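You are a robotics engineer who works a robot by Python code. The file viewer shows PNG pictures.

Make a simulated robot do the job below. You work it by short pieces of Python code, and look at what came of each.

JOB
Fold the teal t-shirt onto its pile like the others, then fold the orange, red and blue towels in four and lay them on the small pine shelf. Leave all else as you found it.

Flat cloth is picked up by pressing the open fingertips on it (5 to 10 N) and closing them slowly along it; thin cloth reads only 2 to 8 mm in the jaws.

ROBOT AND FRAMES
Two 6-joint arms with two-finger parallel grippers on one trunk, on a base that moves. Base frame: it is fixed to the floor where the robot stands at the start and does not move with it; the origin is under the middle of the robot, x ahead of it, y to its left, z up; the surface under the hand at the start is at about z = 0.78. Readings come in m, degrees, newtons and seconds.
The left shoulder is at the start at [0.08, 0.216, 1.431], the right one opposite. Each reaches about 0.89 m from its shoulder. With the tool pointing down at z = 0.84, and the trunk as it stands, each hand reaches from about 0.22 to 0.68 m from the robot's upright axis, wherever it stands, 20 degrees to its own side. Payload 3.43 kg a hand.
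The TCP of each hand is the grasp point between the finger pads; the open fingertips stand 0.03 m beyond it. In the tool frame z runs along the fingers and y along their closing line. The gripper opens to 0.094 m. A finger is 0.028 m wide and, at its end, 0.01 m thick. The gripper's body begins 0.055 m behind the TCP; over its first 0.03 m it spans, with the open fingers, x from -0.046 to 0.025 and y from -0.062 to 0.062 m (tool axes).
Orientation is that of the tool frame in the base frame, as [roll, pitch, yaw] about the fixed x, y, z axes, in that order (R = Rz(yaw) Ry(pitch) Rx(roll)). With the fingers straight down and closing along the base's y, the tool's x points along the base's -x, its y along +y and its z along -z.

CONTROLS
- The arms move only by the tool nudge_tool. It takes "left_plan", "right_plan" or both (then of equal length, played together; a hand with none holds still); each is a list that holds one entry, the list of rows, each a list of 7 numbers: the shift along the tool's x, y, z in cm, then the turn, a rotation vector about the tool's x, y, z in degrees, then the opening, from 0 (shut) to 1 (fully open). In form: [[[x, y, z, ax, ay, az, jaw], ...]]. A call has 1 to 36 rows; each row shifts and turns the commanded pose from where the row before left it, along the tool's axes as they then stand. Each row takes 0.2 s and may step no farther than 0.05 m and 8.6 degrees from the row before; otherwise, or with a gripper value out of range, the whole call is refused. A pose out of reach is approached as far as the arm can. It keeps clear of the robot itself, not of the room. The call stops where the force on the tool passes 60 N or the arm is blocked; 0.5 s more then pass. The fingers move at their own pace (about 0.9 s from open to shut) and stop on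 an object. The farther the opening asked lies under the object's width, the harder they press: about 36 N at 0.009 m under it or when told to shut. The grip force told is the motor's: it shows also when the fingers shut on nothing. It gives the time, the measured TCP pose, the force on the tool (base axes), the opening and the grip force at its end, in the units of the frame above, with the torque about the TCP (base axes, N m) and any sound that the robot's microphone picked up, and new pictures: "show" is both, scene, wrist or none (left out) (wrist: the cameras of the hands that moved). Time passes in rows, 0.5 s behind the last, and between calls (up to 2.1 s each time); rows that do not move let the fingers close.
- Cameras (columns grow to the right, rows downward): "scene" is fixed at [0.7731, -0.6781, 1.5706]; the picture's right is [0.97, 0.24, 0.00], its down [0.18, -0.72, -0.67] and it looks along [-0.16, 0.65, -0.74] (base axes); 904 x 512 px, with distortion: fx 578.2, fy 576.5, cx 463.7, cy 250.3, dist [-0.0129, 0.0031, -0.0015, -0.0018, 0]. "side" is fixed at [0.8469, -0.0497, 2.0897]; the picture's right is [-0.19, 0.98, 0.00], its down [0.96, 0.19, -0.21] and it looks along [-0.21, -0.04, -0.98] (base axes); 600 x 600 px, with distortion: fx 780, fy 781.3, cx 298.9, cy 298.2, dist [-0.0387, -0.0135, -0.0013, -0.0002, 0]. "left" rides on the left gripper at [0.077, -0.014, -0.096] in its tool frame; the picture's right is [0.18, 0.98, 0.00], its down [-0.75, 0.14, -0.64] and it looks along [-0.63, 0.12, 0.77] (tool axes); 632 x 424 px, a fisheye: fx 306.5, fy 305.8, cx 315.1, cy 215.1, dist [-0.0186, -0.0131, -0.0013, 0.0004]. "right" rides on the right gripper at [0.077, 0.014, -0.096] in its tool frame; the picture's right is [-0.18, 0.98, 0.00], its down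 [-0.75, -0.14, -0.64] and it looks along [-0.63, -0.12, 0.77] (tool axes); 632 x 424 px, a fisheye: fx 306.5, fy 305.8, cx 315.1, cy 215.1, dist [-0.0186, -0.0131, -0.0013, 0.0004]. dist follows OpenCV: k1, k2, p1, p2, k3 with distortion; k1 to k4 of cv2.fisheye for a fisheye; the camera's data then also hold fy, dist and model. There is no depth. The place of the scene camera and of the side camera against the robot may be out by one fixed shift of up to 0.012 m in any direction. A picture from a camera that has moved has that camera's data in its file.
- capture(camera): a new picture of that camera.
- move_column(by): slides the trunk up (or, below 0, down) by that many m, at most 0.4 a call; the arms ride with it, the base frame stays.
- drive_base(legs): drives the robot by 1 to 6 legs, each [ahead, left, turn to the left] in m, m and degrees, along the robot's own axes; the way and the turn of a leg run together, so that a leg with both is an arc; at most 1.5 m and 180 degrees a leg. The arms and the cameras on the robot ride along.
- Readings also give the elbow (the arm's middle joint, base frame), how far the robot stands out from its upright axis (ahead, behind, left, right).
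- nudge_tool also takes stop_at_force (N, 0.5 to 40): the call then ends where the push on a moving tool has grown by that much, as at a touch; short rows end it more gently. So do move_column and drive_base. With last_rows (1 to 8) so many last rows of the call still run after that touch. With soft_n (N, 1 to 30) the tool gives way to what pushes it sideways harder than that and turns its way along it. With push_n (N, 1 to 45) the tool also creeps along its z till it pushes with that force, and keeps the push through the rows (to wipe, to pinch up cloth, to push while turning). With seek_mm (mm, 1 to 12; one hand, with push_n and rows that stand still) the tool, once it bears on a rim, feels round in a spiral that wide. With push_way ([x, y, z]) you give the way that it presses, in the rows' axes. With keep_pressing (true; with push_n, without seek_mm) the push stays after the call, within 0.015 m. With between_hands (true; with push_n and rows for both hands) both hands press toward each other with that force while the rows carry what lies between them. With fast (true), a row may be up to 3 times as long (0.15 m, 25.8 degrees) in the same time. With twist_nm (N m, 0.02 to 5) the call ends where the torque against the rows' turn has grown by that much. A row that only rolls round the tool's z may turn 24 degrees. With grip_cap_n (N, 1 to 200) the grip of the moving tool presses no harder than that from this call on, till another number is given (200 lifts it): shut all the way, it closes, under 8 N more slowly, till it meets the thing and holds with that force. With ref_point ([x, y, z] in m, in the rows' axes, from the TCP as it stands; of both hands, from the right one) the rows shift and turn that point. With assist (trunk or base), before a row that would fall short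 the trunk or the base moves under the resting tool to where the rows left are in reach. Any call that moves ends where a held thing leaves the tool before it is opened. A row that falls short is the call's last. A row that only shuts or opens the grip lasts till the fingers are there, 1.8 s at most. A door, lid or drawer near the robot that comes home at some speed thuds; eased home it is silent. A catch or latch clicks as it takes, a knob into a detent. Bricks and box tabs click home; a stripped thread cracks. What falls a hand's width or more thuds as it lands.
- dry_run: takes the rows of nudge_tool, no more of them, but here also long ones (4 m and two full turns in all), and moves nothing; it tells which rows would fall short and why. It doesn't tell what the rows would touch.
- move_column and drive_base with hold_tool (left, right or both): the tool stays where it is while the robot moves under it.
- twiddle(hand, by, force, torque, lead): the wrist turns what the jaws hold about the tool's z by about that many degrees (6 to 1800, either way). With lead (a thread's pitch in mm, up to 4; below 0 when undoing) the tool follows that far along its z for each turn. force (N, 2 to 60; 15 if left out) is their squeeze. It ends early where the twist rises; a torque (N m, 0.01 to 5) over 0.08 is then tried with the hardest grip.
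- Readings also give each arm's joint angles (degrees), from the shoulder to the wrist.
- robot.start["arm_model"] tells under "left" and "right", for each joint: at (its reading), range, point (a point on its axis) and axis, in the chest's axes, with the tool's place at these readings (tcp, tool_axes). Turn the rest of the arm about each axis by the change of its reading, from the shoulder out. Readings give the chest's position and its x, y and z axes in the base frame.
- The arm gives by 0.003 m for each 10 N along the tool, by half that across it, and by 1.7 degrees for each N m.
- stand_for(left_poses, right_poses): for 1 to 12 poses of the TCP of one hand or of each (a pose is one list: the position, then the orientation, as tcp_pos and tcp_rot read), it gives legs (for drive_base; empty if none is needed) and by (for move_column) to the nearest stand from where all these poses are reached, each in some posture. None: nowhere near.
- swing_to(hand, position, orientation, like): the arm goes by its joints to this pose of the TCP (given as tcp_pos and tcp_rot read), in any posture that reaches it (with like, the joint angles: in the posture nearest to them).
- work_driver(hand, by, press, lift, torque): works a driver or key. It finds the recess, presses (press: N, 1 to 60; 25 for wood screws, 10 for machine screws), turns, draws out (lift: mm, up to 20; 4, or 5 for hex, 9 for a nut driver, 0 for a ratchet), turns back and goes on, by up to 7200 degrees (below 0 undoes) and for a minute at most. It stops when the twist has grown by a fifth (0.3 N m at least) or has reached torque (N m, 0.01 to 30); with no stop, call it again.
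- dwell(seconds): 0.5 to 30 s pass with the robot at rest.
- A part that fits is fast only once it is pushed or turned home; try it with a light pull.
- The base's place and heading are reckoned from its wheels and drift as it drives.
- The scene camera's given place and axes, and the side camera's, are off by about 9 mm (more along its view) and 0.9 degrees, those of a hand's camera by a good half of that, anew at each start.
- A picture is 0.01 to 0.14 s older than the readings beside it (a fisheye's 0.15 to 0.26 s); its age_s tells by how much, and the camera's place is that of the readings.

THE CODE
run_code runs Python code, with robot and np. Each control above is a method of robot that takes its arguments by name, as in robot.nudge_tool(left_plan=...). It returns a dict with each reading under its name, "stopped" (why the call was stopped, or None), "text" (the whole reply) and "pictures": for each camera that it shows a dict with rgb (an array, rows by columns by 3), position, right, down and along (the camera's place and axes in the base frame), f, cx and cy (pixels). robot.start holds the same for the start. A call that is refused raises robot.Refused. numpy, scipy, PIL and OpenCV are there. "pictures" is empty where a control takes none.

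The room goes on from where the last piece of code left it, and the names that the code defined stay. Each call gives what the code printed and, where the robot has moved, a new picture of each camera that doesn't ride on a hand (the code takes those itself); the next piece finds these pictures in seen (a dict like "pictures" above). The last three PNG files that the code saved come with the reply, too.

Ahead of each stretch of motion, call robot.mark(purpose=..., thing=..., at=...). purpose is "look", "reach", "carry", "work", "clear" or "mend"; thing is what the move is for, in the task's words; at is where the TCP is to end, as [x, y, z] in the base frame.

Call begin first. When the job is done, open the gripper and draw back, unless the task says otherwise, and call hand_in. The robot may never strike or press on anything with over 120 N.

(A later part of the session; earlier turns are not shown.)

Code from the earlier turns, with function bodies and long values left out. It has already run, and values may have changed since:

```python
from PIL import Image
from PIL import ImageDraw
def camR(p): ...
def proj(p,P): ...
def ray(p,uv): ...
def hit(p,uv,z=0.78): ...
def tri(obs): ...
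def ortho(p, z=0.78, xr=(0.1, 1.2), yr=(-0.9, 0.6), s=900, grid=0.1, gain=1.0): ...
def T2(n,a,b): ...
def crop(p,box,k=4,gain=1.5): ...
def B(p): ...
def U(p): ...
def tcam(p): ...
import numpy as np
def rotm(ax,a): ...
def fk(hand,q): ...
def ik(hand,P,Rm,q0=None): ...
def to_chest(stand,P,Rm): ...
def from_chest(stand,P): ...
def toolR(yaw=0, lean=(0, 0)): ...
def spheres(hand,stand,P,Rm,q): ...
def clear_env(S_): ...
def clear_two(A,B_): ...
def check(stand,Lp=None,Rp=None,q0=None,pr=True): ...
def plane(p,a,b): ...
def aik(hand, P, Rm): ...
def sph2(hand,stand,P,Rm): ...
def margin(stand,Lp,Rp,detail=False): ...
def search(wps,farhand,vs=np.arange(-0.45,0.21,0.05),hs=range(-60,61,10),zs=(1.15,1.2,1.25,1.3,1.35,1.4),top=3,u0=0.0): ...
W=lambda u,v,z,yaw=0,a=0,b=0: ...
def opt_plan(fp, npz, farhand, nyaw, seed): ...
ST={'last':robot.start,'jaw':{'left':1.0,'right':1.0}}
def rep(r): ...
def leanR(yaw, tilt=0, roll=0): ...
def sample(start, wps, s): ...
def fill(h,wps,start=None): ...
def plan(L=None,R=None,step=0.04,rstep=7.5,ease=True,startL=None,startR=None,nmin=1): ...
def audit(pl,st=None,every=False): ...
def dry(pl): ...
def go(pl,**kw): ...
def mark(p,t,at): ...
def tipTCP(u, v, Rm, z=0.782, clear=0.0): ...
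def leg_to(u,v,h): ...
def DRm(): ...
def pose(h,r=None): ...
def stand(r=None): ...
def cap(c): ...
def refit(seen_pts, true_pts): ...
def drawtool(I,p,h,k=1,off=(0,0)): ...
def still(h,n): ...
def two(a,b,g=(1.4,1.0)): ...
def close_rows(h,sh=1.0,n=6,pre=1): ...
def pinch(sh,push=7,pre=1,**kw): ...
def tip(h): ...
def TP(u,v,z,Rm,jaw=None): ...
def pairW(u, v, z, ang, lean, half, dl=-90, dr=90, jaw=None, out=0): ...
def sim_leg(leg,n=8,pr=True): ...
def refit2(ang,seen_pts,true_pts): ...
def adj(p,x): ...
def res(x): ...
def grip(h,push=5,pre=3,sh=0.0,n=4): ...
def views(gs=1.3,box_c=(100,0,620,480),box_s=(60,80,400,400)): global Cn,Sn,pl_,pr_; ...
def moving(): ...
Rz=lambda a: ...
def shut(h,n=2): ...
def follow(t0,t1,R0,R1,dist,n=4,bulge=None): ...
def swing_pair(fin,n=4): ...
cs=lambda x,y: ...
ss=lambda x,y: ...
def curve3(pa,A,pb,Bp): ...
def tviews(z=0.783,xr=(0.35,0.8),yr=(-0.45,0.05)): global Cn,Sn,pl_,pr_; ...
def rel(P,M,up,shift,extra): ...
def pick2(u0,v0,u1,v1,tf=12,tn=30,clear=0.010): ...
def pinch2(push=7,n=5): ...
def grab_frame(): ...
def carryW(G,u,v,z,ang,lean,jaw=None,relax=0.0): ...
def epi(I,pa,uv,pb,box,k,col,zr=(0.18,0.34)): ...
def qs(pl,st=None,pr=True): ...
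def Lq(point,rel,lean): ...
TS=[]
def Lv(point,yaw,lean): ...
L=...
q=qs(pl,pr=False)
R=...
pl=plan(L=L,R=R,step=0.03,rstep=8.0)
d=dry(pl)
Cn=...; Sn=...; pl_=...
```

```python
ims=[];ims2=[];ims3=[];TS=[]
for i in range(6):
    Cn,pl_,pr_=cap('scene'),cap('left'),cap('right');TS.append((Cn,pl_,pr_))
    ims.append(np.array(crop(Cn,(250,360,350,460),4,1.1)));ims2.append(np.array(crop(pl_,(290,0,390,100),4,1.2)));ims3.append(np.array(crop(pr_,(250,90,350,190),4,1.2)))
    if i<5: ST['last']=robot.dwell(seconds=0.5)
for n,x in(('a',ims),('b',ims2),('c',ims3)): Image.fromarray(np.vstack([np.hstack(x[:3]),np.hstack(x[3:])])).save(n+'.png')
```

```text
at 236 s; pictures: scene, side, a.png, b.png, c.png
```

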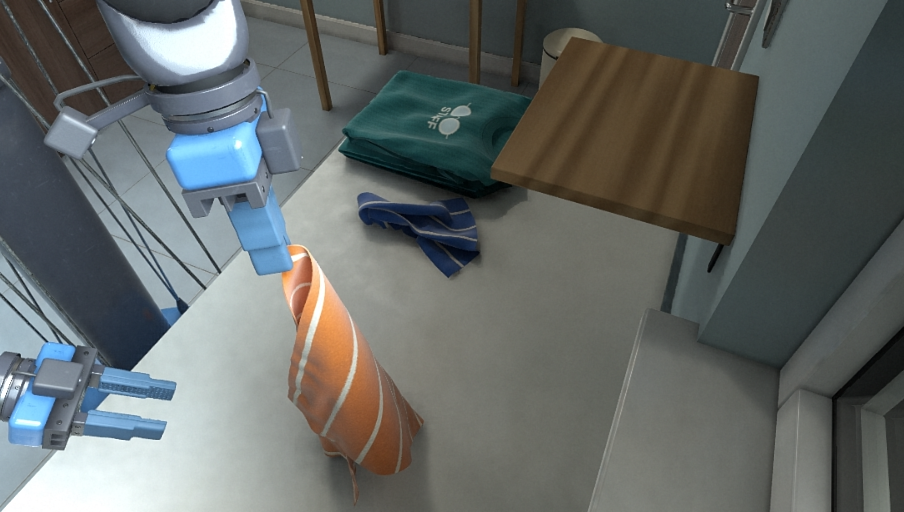

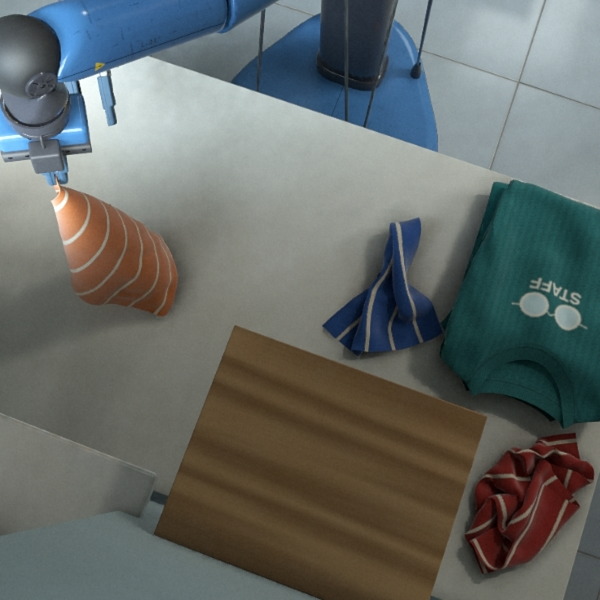

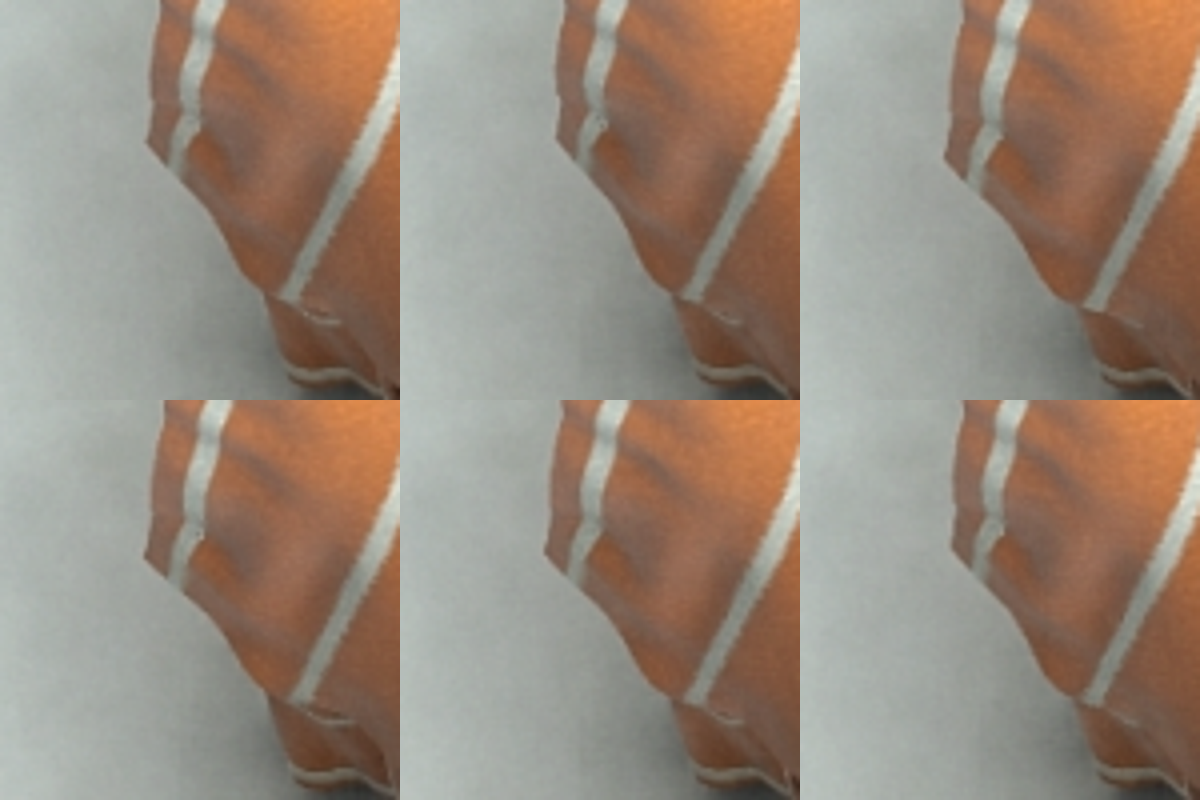

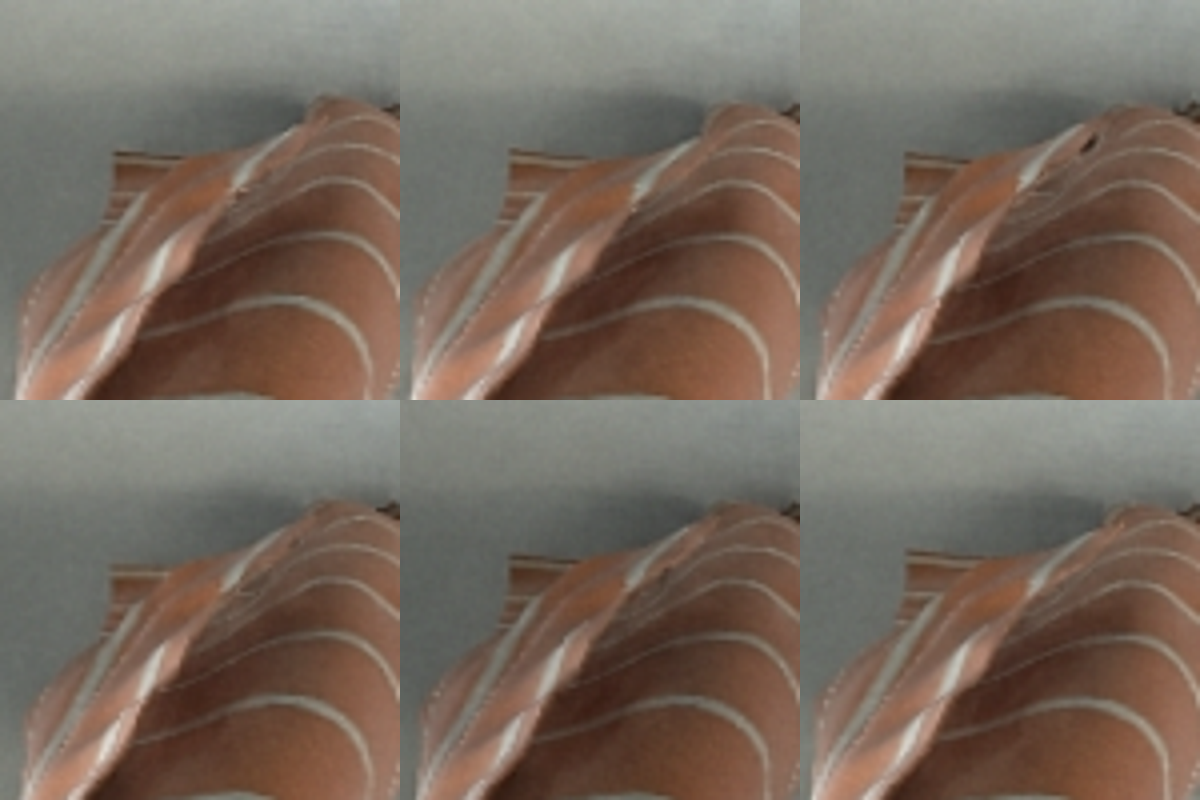

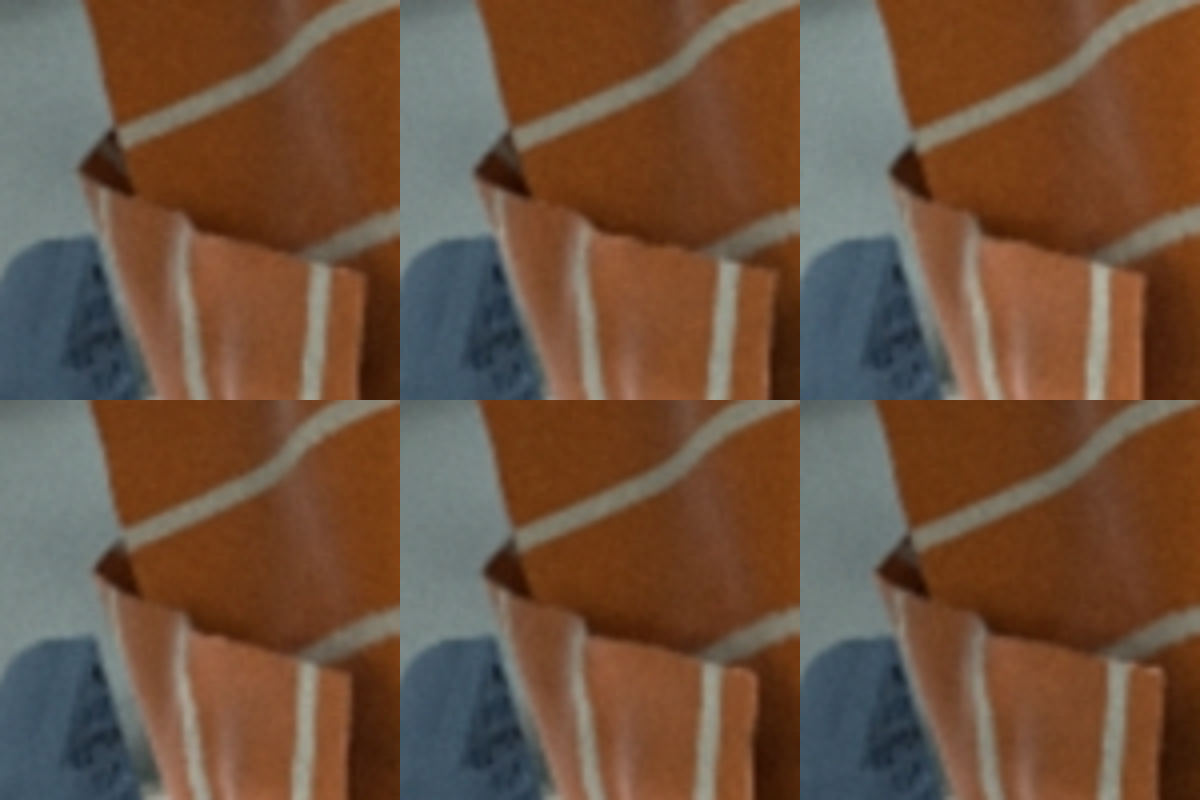

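```python
Cn,pl_,pr_=TS[5]
for n,o in (('corner',[(Cn,(287.5,396.5)),(pl_,(370,30)),(pr_,(340.3,157))]),('s1',[(Cn,(294.5,404.5)),(pl_,(362,33)),(pr_,(329.5,154.7))]),('s2',[(Cn,(323,436)),(pl_,(322,49)),(pr_,(294.5,145))])):
    X,e=tri(o);print(n,X.round(4),np.round(e,4))
crop(pr_,(230,0,420,300),4,1.3).save('a.png');crop(pl_,(270,0,430,170),7,1.3).save('b.png');crop(Cn,(250,300,440,512),5,1.1).save('c.png')
```

```text
corner [ 0.571  -0.3245  0.954 ] [0.0037 0.0056 0.0046]
s1 [ 0.5817 -0.3284  0.9502] [0.0033 0.0045 0.0037]
s2 [ 0.6299 -0.3444  0.9363] [0.0062 0.0085 0.0062]
at 236 s; pictures: a.png, b.png, c.png
```

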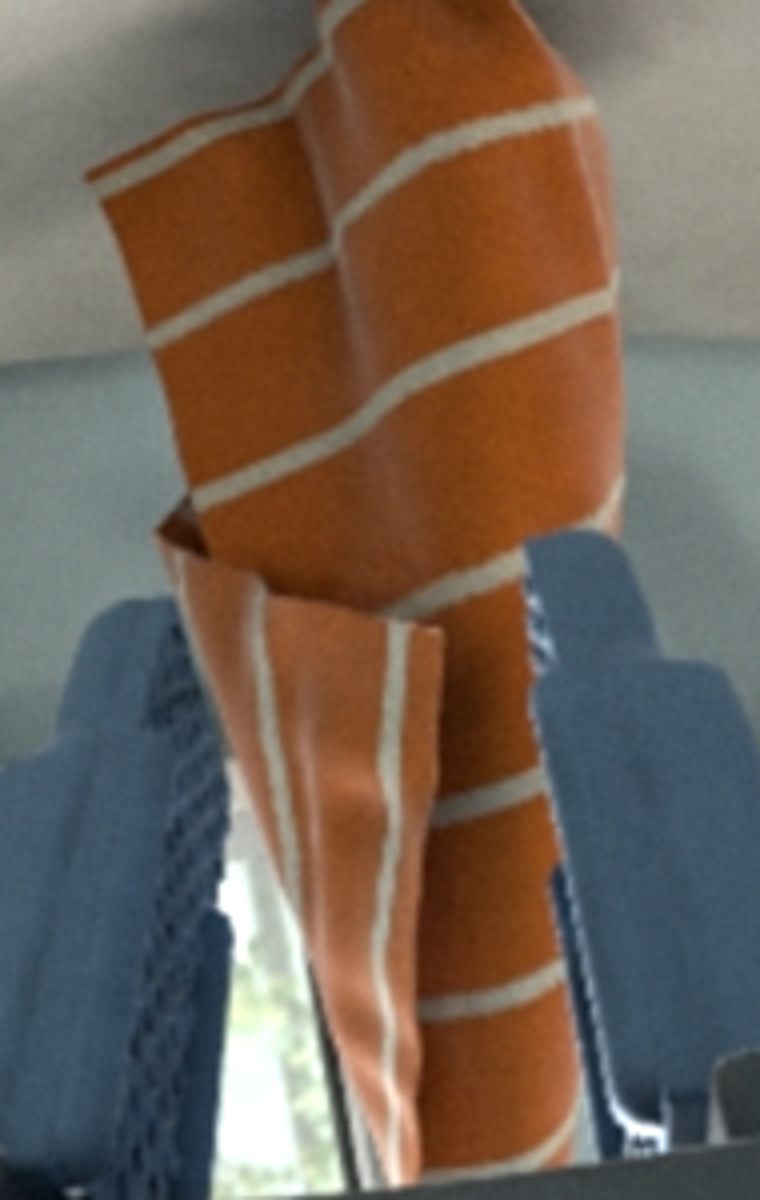

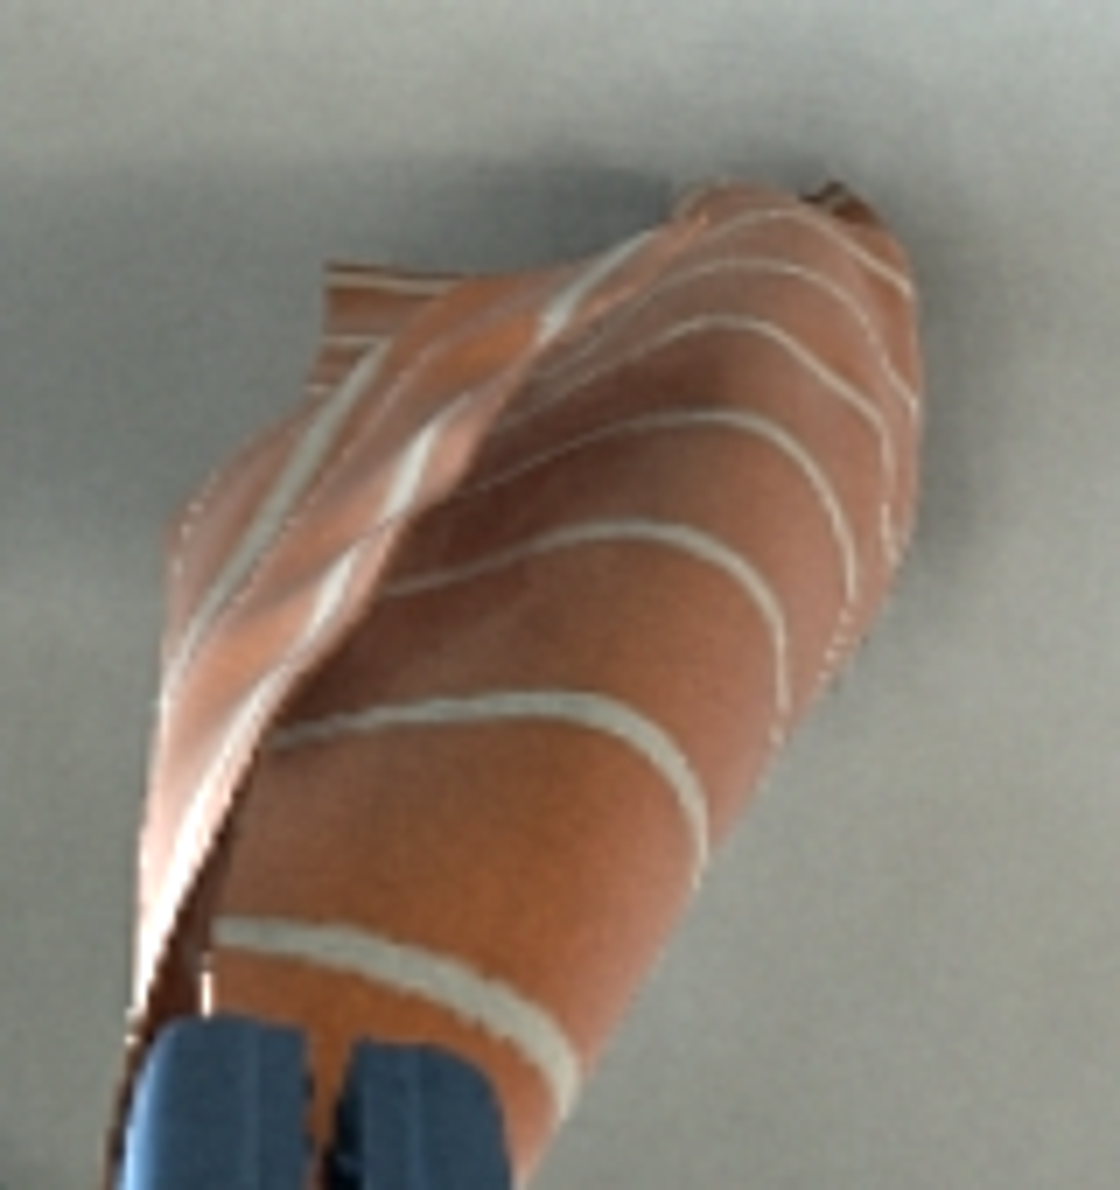

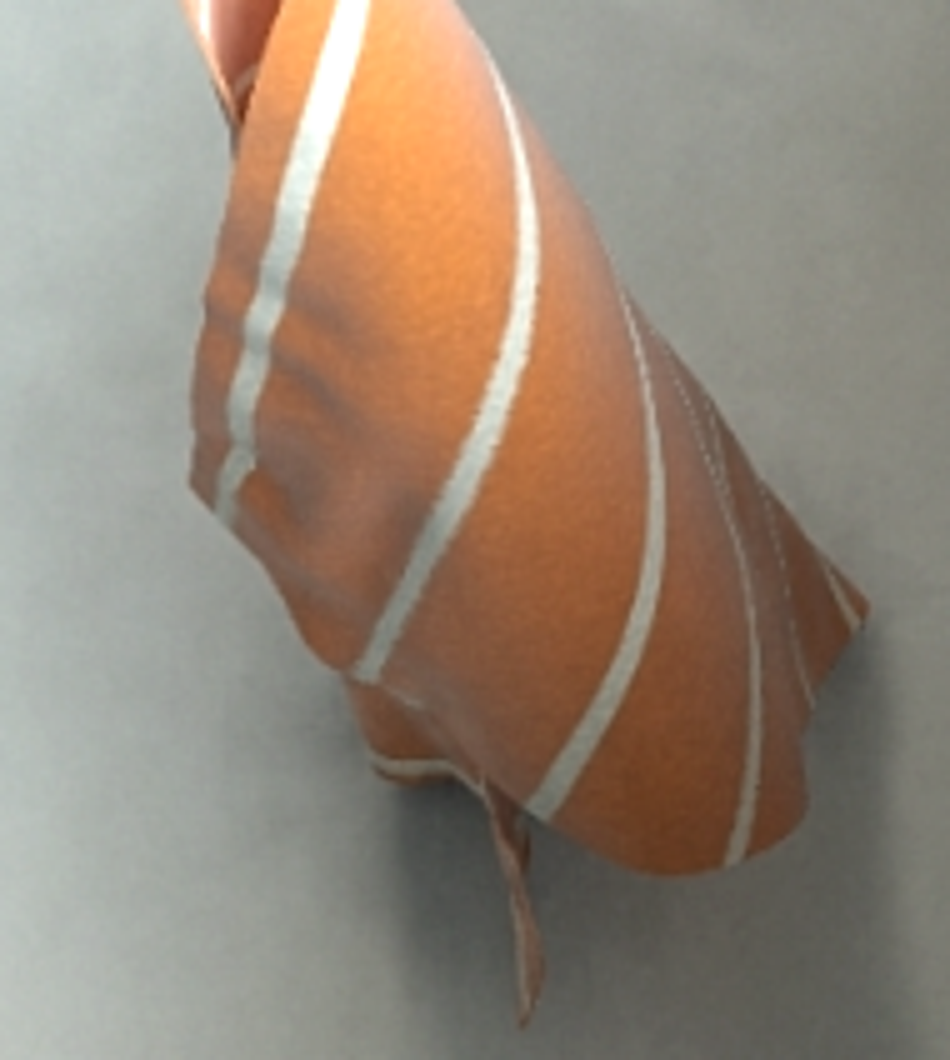

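```python
o={'s':(Cn,(287.5,396.5)),'l':(pl_,(370,30)),'r':(pr_,(340.3,157))}
for a,b in ('sl','sr','lr'): print(a,b,tri([o[a],o[b]]))
Mg=leanR(-10,68);C0=np.array([0.571,-0.329,0.954])
T=C0-0.032*Mg[:,2]-0.008*Mg[:,1]-0.008*Mg[:,0]
pl=plan(R=[TP(0.49,-0.35,0.968,leanR(8,65),0.032),TP(*T,Mg,0.03)],step=0.028);qs(pl);audit(pl);d=dry(pl)
if 'every row' in d['text']:
    mark('mend','orange towel',pl['right']['P'][-1]);go(pl)
    Cn,pl_,pr_=cap('scene'),cap('left'),cap('right')
    crop(pr_,(230,30,420,270),5,1.4).save('a.png');crop(pl_,(290,0,480,130),7,1.3).save('b.png');crop(Cn,(200,320,370,470),6,1.1).save('c.png')
```

```text
s l (array([ 0.57415967, -0.32877471,  0.96568261]), [0.0016388489092176736, 0.0016405512345094742])
s r (array([ 0.56541135, -0.323948  ,  0.95197624]), [0.0015971032196346391, 0.001598975095948921])
l r (array([ 0.57426704, -0.32252572,  0.95272705]), [0.004368940700118349, 0.0043689401710387005])
right
[[ 29 -13  98  59 -60 -78   0]
 [ 25 -15 100  58 -53 -74   0]
 [ 17 -18 101  54 -39 -65   0]
 [  8 -19 101  43 -26 -48   0]
 [ -1 -18 100  11 -17 -12   0]
 [ -9 -15  98 -32 -19  35   0]
 [-13 -11  94 -50 -25  55   0]
 [-14  -9  92 -55 -28  61   0]]
rows 7 tightest [((0.008, 1), 'rightcol'), ((0.041, 0), 'leftreach'), ((0.056, 0), 'leftj6')]
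DRY every row is in reach
t=238.5 stop=None stand=[-0.03, -0.151, 0.057, 1.5]
  l uvz=[0.6102, -0.3103, 1.2241] yaw=32 lean=(9,-6) F=[0.9, -0.4, -0.9] w=0.0016 g=36 q=[-34, 58, 0, 54, 0, -101, 66]
  r uvz=[0.516, -0.3274, 0.9848] yaw=-10 lean=(68,-23) F=[-0.3, 1.7, -4.0] w=0.0302 g=0 q=[-14, -10, 0, 92, -55, -28, 62]
  right joints allow a turn about the tool's z of: [110.0, -230.0]
at 239 s; pictures: scene, side, a.png, b.png, c.png
```

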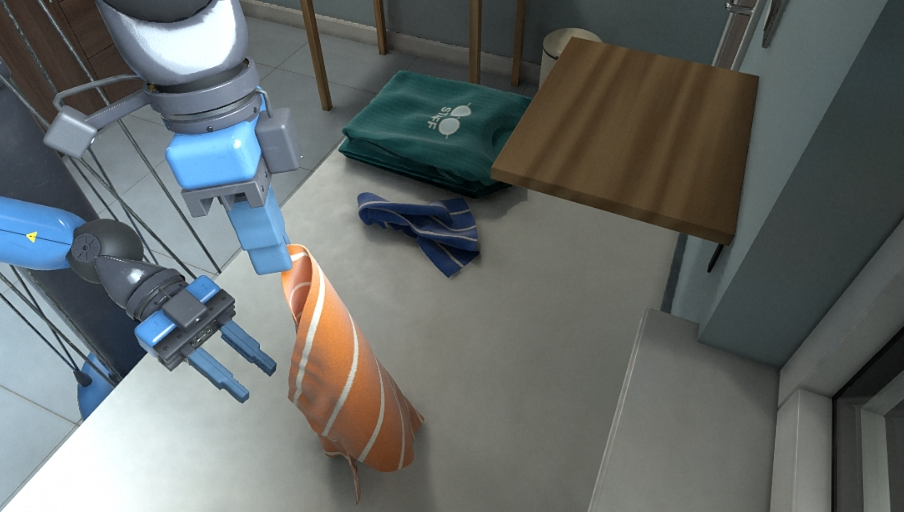

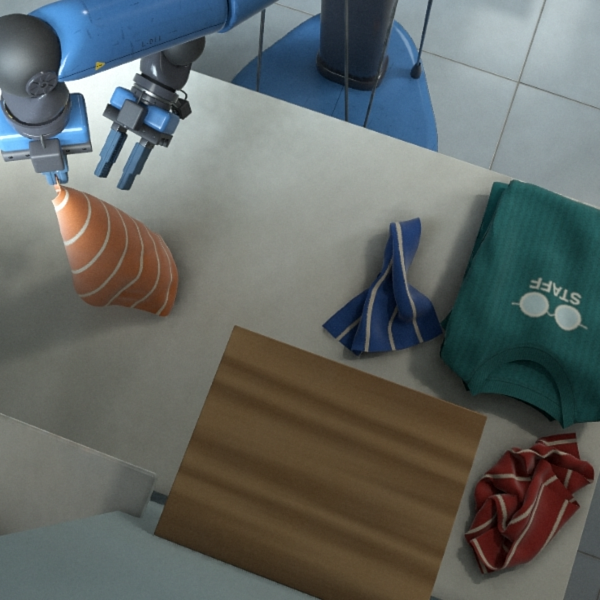

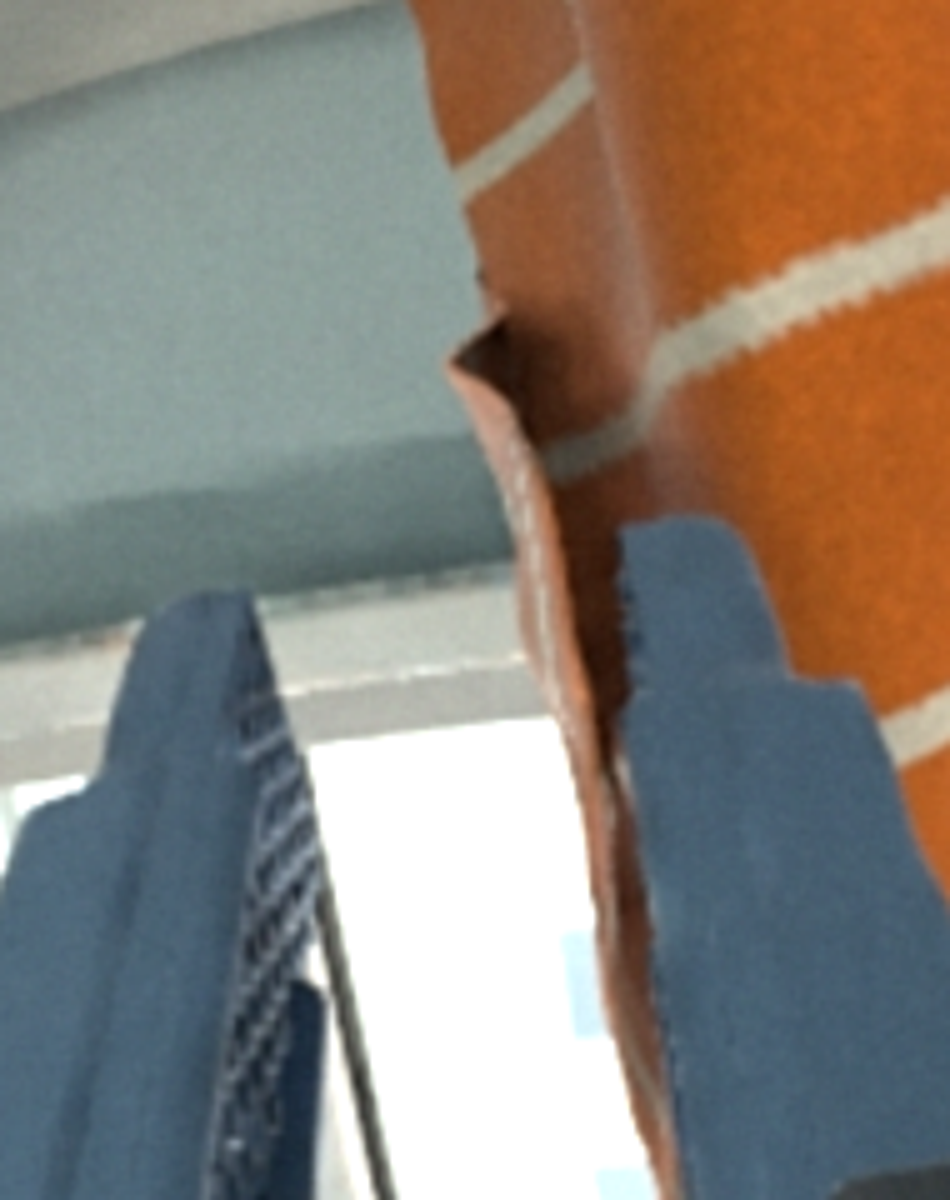

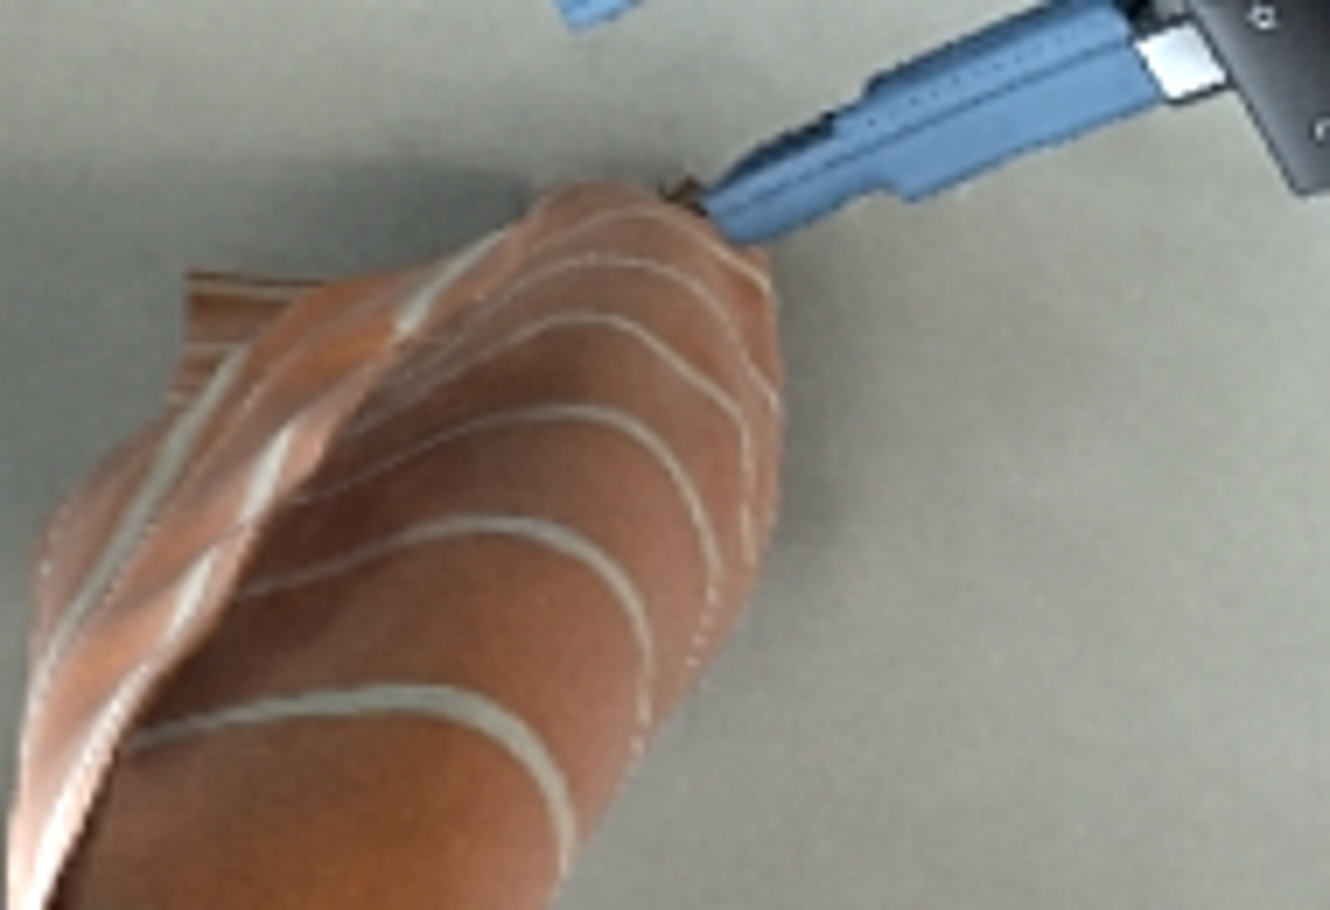

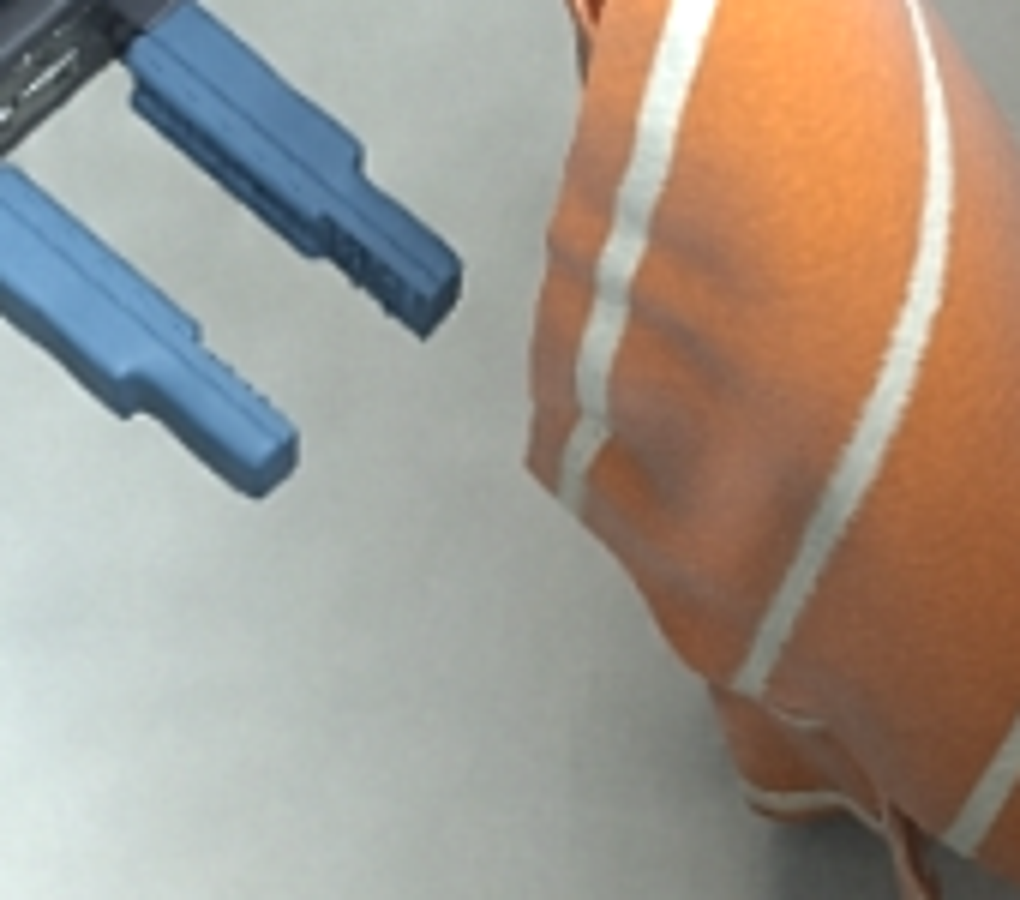

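```python
P,M=pose('right')
o={'s':(Cn,(287.5,396.8)),'l':(pl_,(365.5,31)),'r':(pr_,(344.5,153))}
for ks in ('sl','sr','lr','slr'):
    X,e=tri([o[k] for k in ks]);print(ks,X.round(4),np.round(e,4),(M.T@(X-P)).round(4))
I=crop(pr_,(290,90,400,260),7,1.6);D=ImageDraw.Draw(I)
for z in (0.06,0.085):
  for x in(-0.014,0,0.014):
    for y in (0,0.015,0.025):
        u,v=(proj(pr_,P+M@[x,y,z])-(290,90)+.5)*7;D.ellipse([u-3,v-3,u+3,v+3],fill=(255,0,0) if z<0.07 else (0,255,0))
I.save('a.png')
drawtool(crop(pl_,(290,0,480,130),7,1.3),pl_,'right',7,(290,0)).save('b.png');drawtool(crop(Cn,(200,320,370,470),6,1.1),Cn,'right',6,(200,320)).save('c.png')
```

```text
sl [ 0.5774 -0.3313  0.9717] [0.0015 0.0015] [-0.0105  0.0067  0.0616]
sr [ 0.5757 -0.3273  0.9698] [0.0045 0.0045] [-0.0078  0.0103  0.0601]
lr [ 0.5788 -0.3267  0.9711] [0.0032 0.0032] [-0.0102  0.0114  0.0624]
slr [ 0.5775 -0.3285  0.9707] [0.004  0.0016 0.0052] [-0.0095  0.0095  0.0617]
at 239 s; pictures: a.png, b.png, c.png
```

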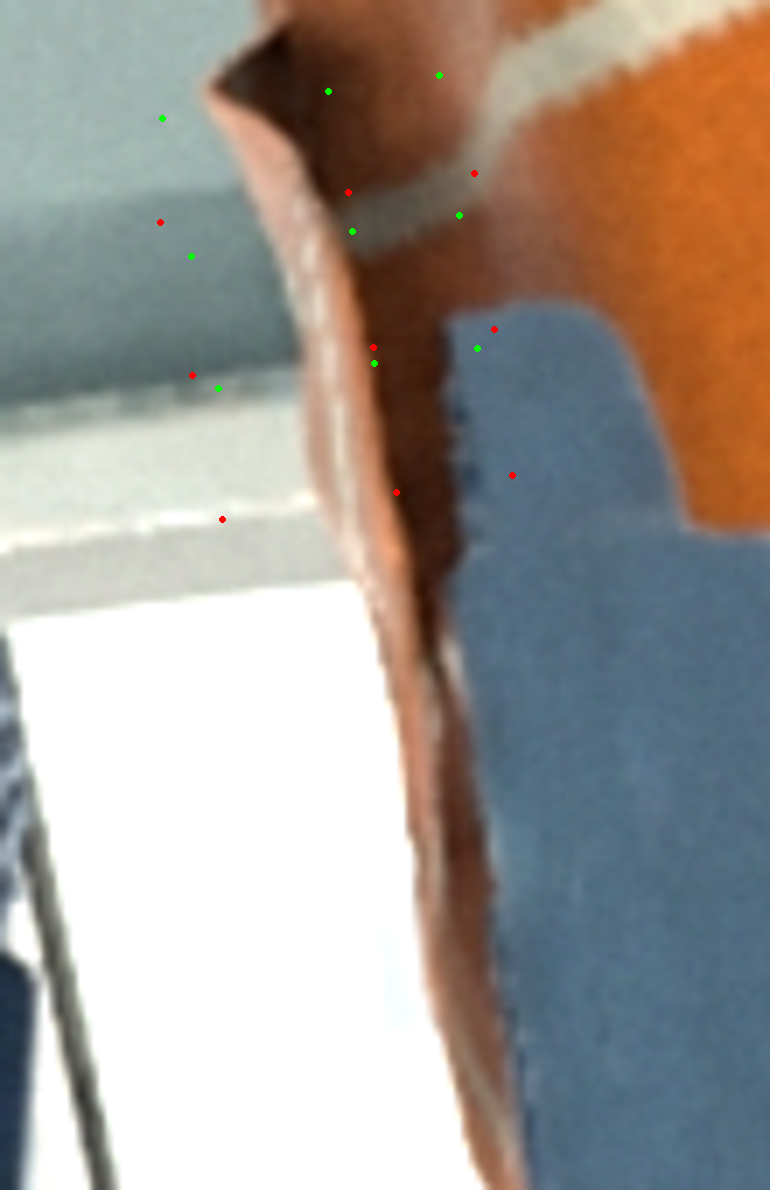

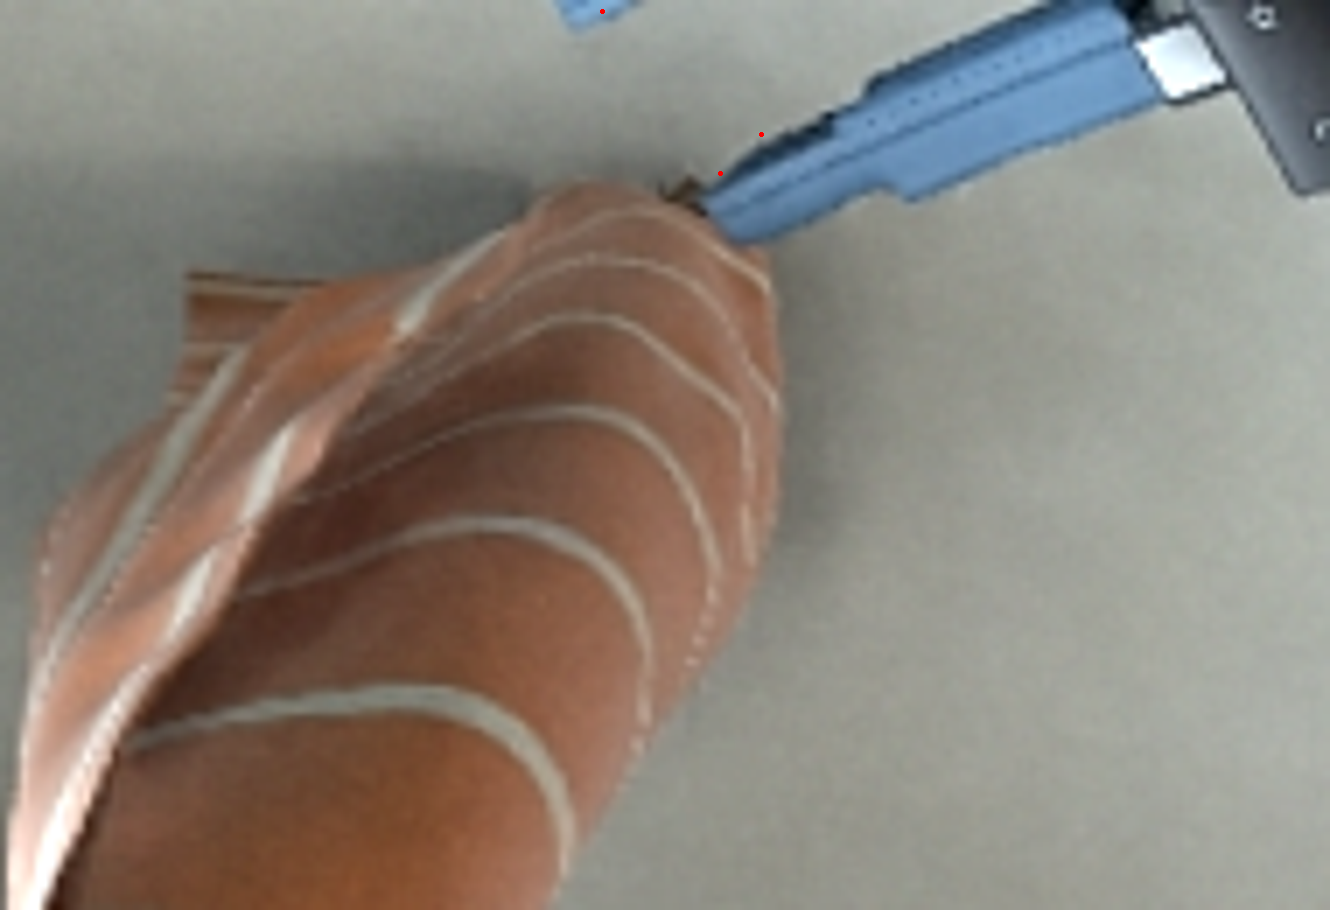

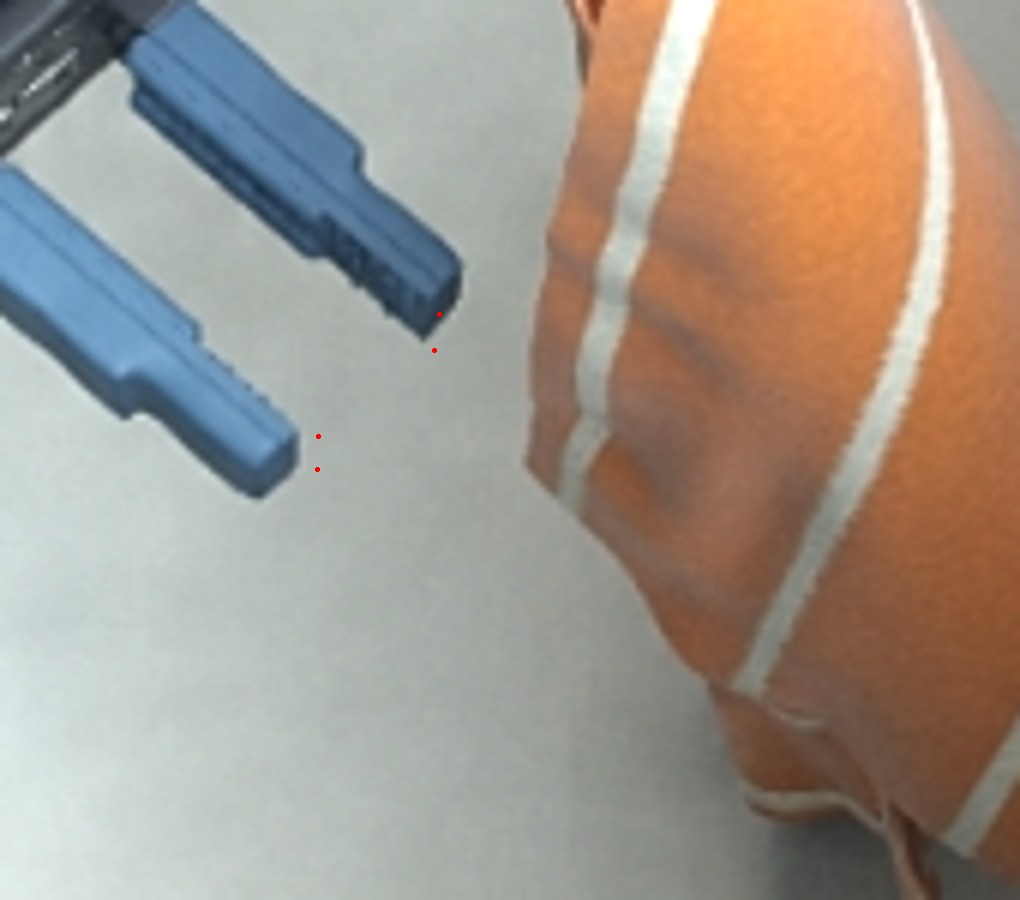

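```python
P,M=pose('right')
pl=plan(R=[(P+M@[-0.002,0.0058,0.02],M,None),(P+M@[-0.003,0.005,0.055],M,None)],step=0.018)
mark('mend','orange towel',pl['right']['P'][-1]);go(pl)
Cn,pl_,pr_=cap('scene'),cap('left'),cap('right')
crop(pr_,(230,30,420,270),5,1.6).save('a.png');crop(pl_,(290,0,480,130),7,1.3).save('b.png');crop(Cn,(200,320,370,470),6,1.1).save('c.png')
```

```text
t=240.1 stop=None stand=[-0.03, -0.151, 0.052, 1.5]
  l uvz=[0.6101, -0.3104, 1.2242] yaw=32 lean=(9,-6) F=[0.8, -1.5, -0.5] w=0.0016 g=36 q=[-34, 58, 0, 54, 0, -101, 66]
  r uvz=[0.5684, -0.3316, 0.9668] yaw=-10 lean=(68,-23) F=[-1.7, 2.1, -2.3] w=0.0302 g=0 q=[-11, -1, 0, 80, -58, -23, 65]
  right joints allow a turn about the tool's z of: [110.0, -230.0]
at 240 s; pictures: scene, side, a.png, b.png, c.png
```

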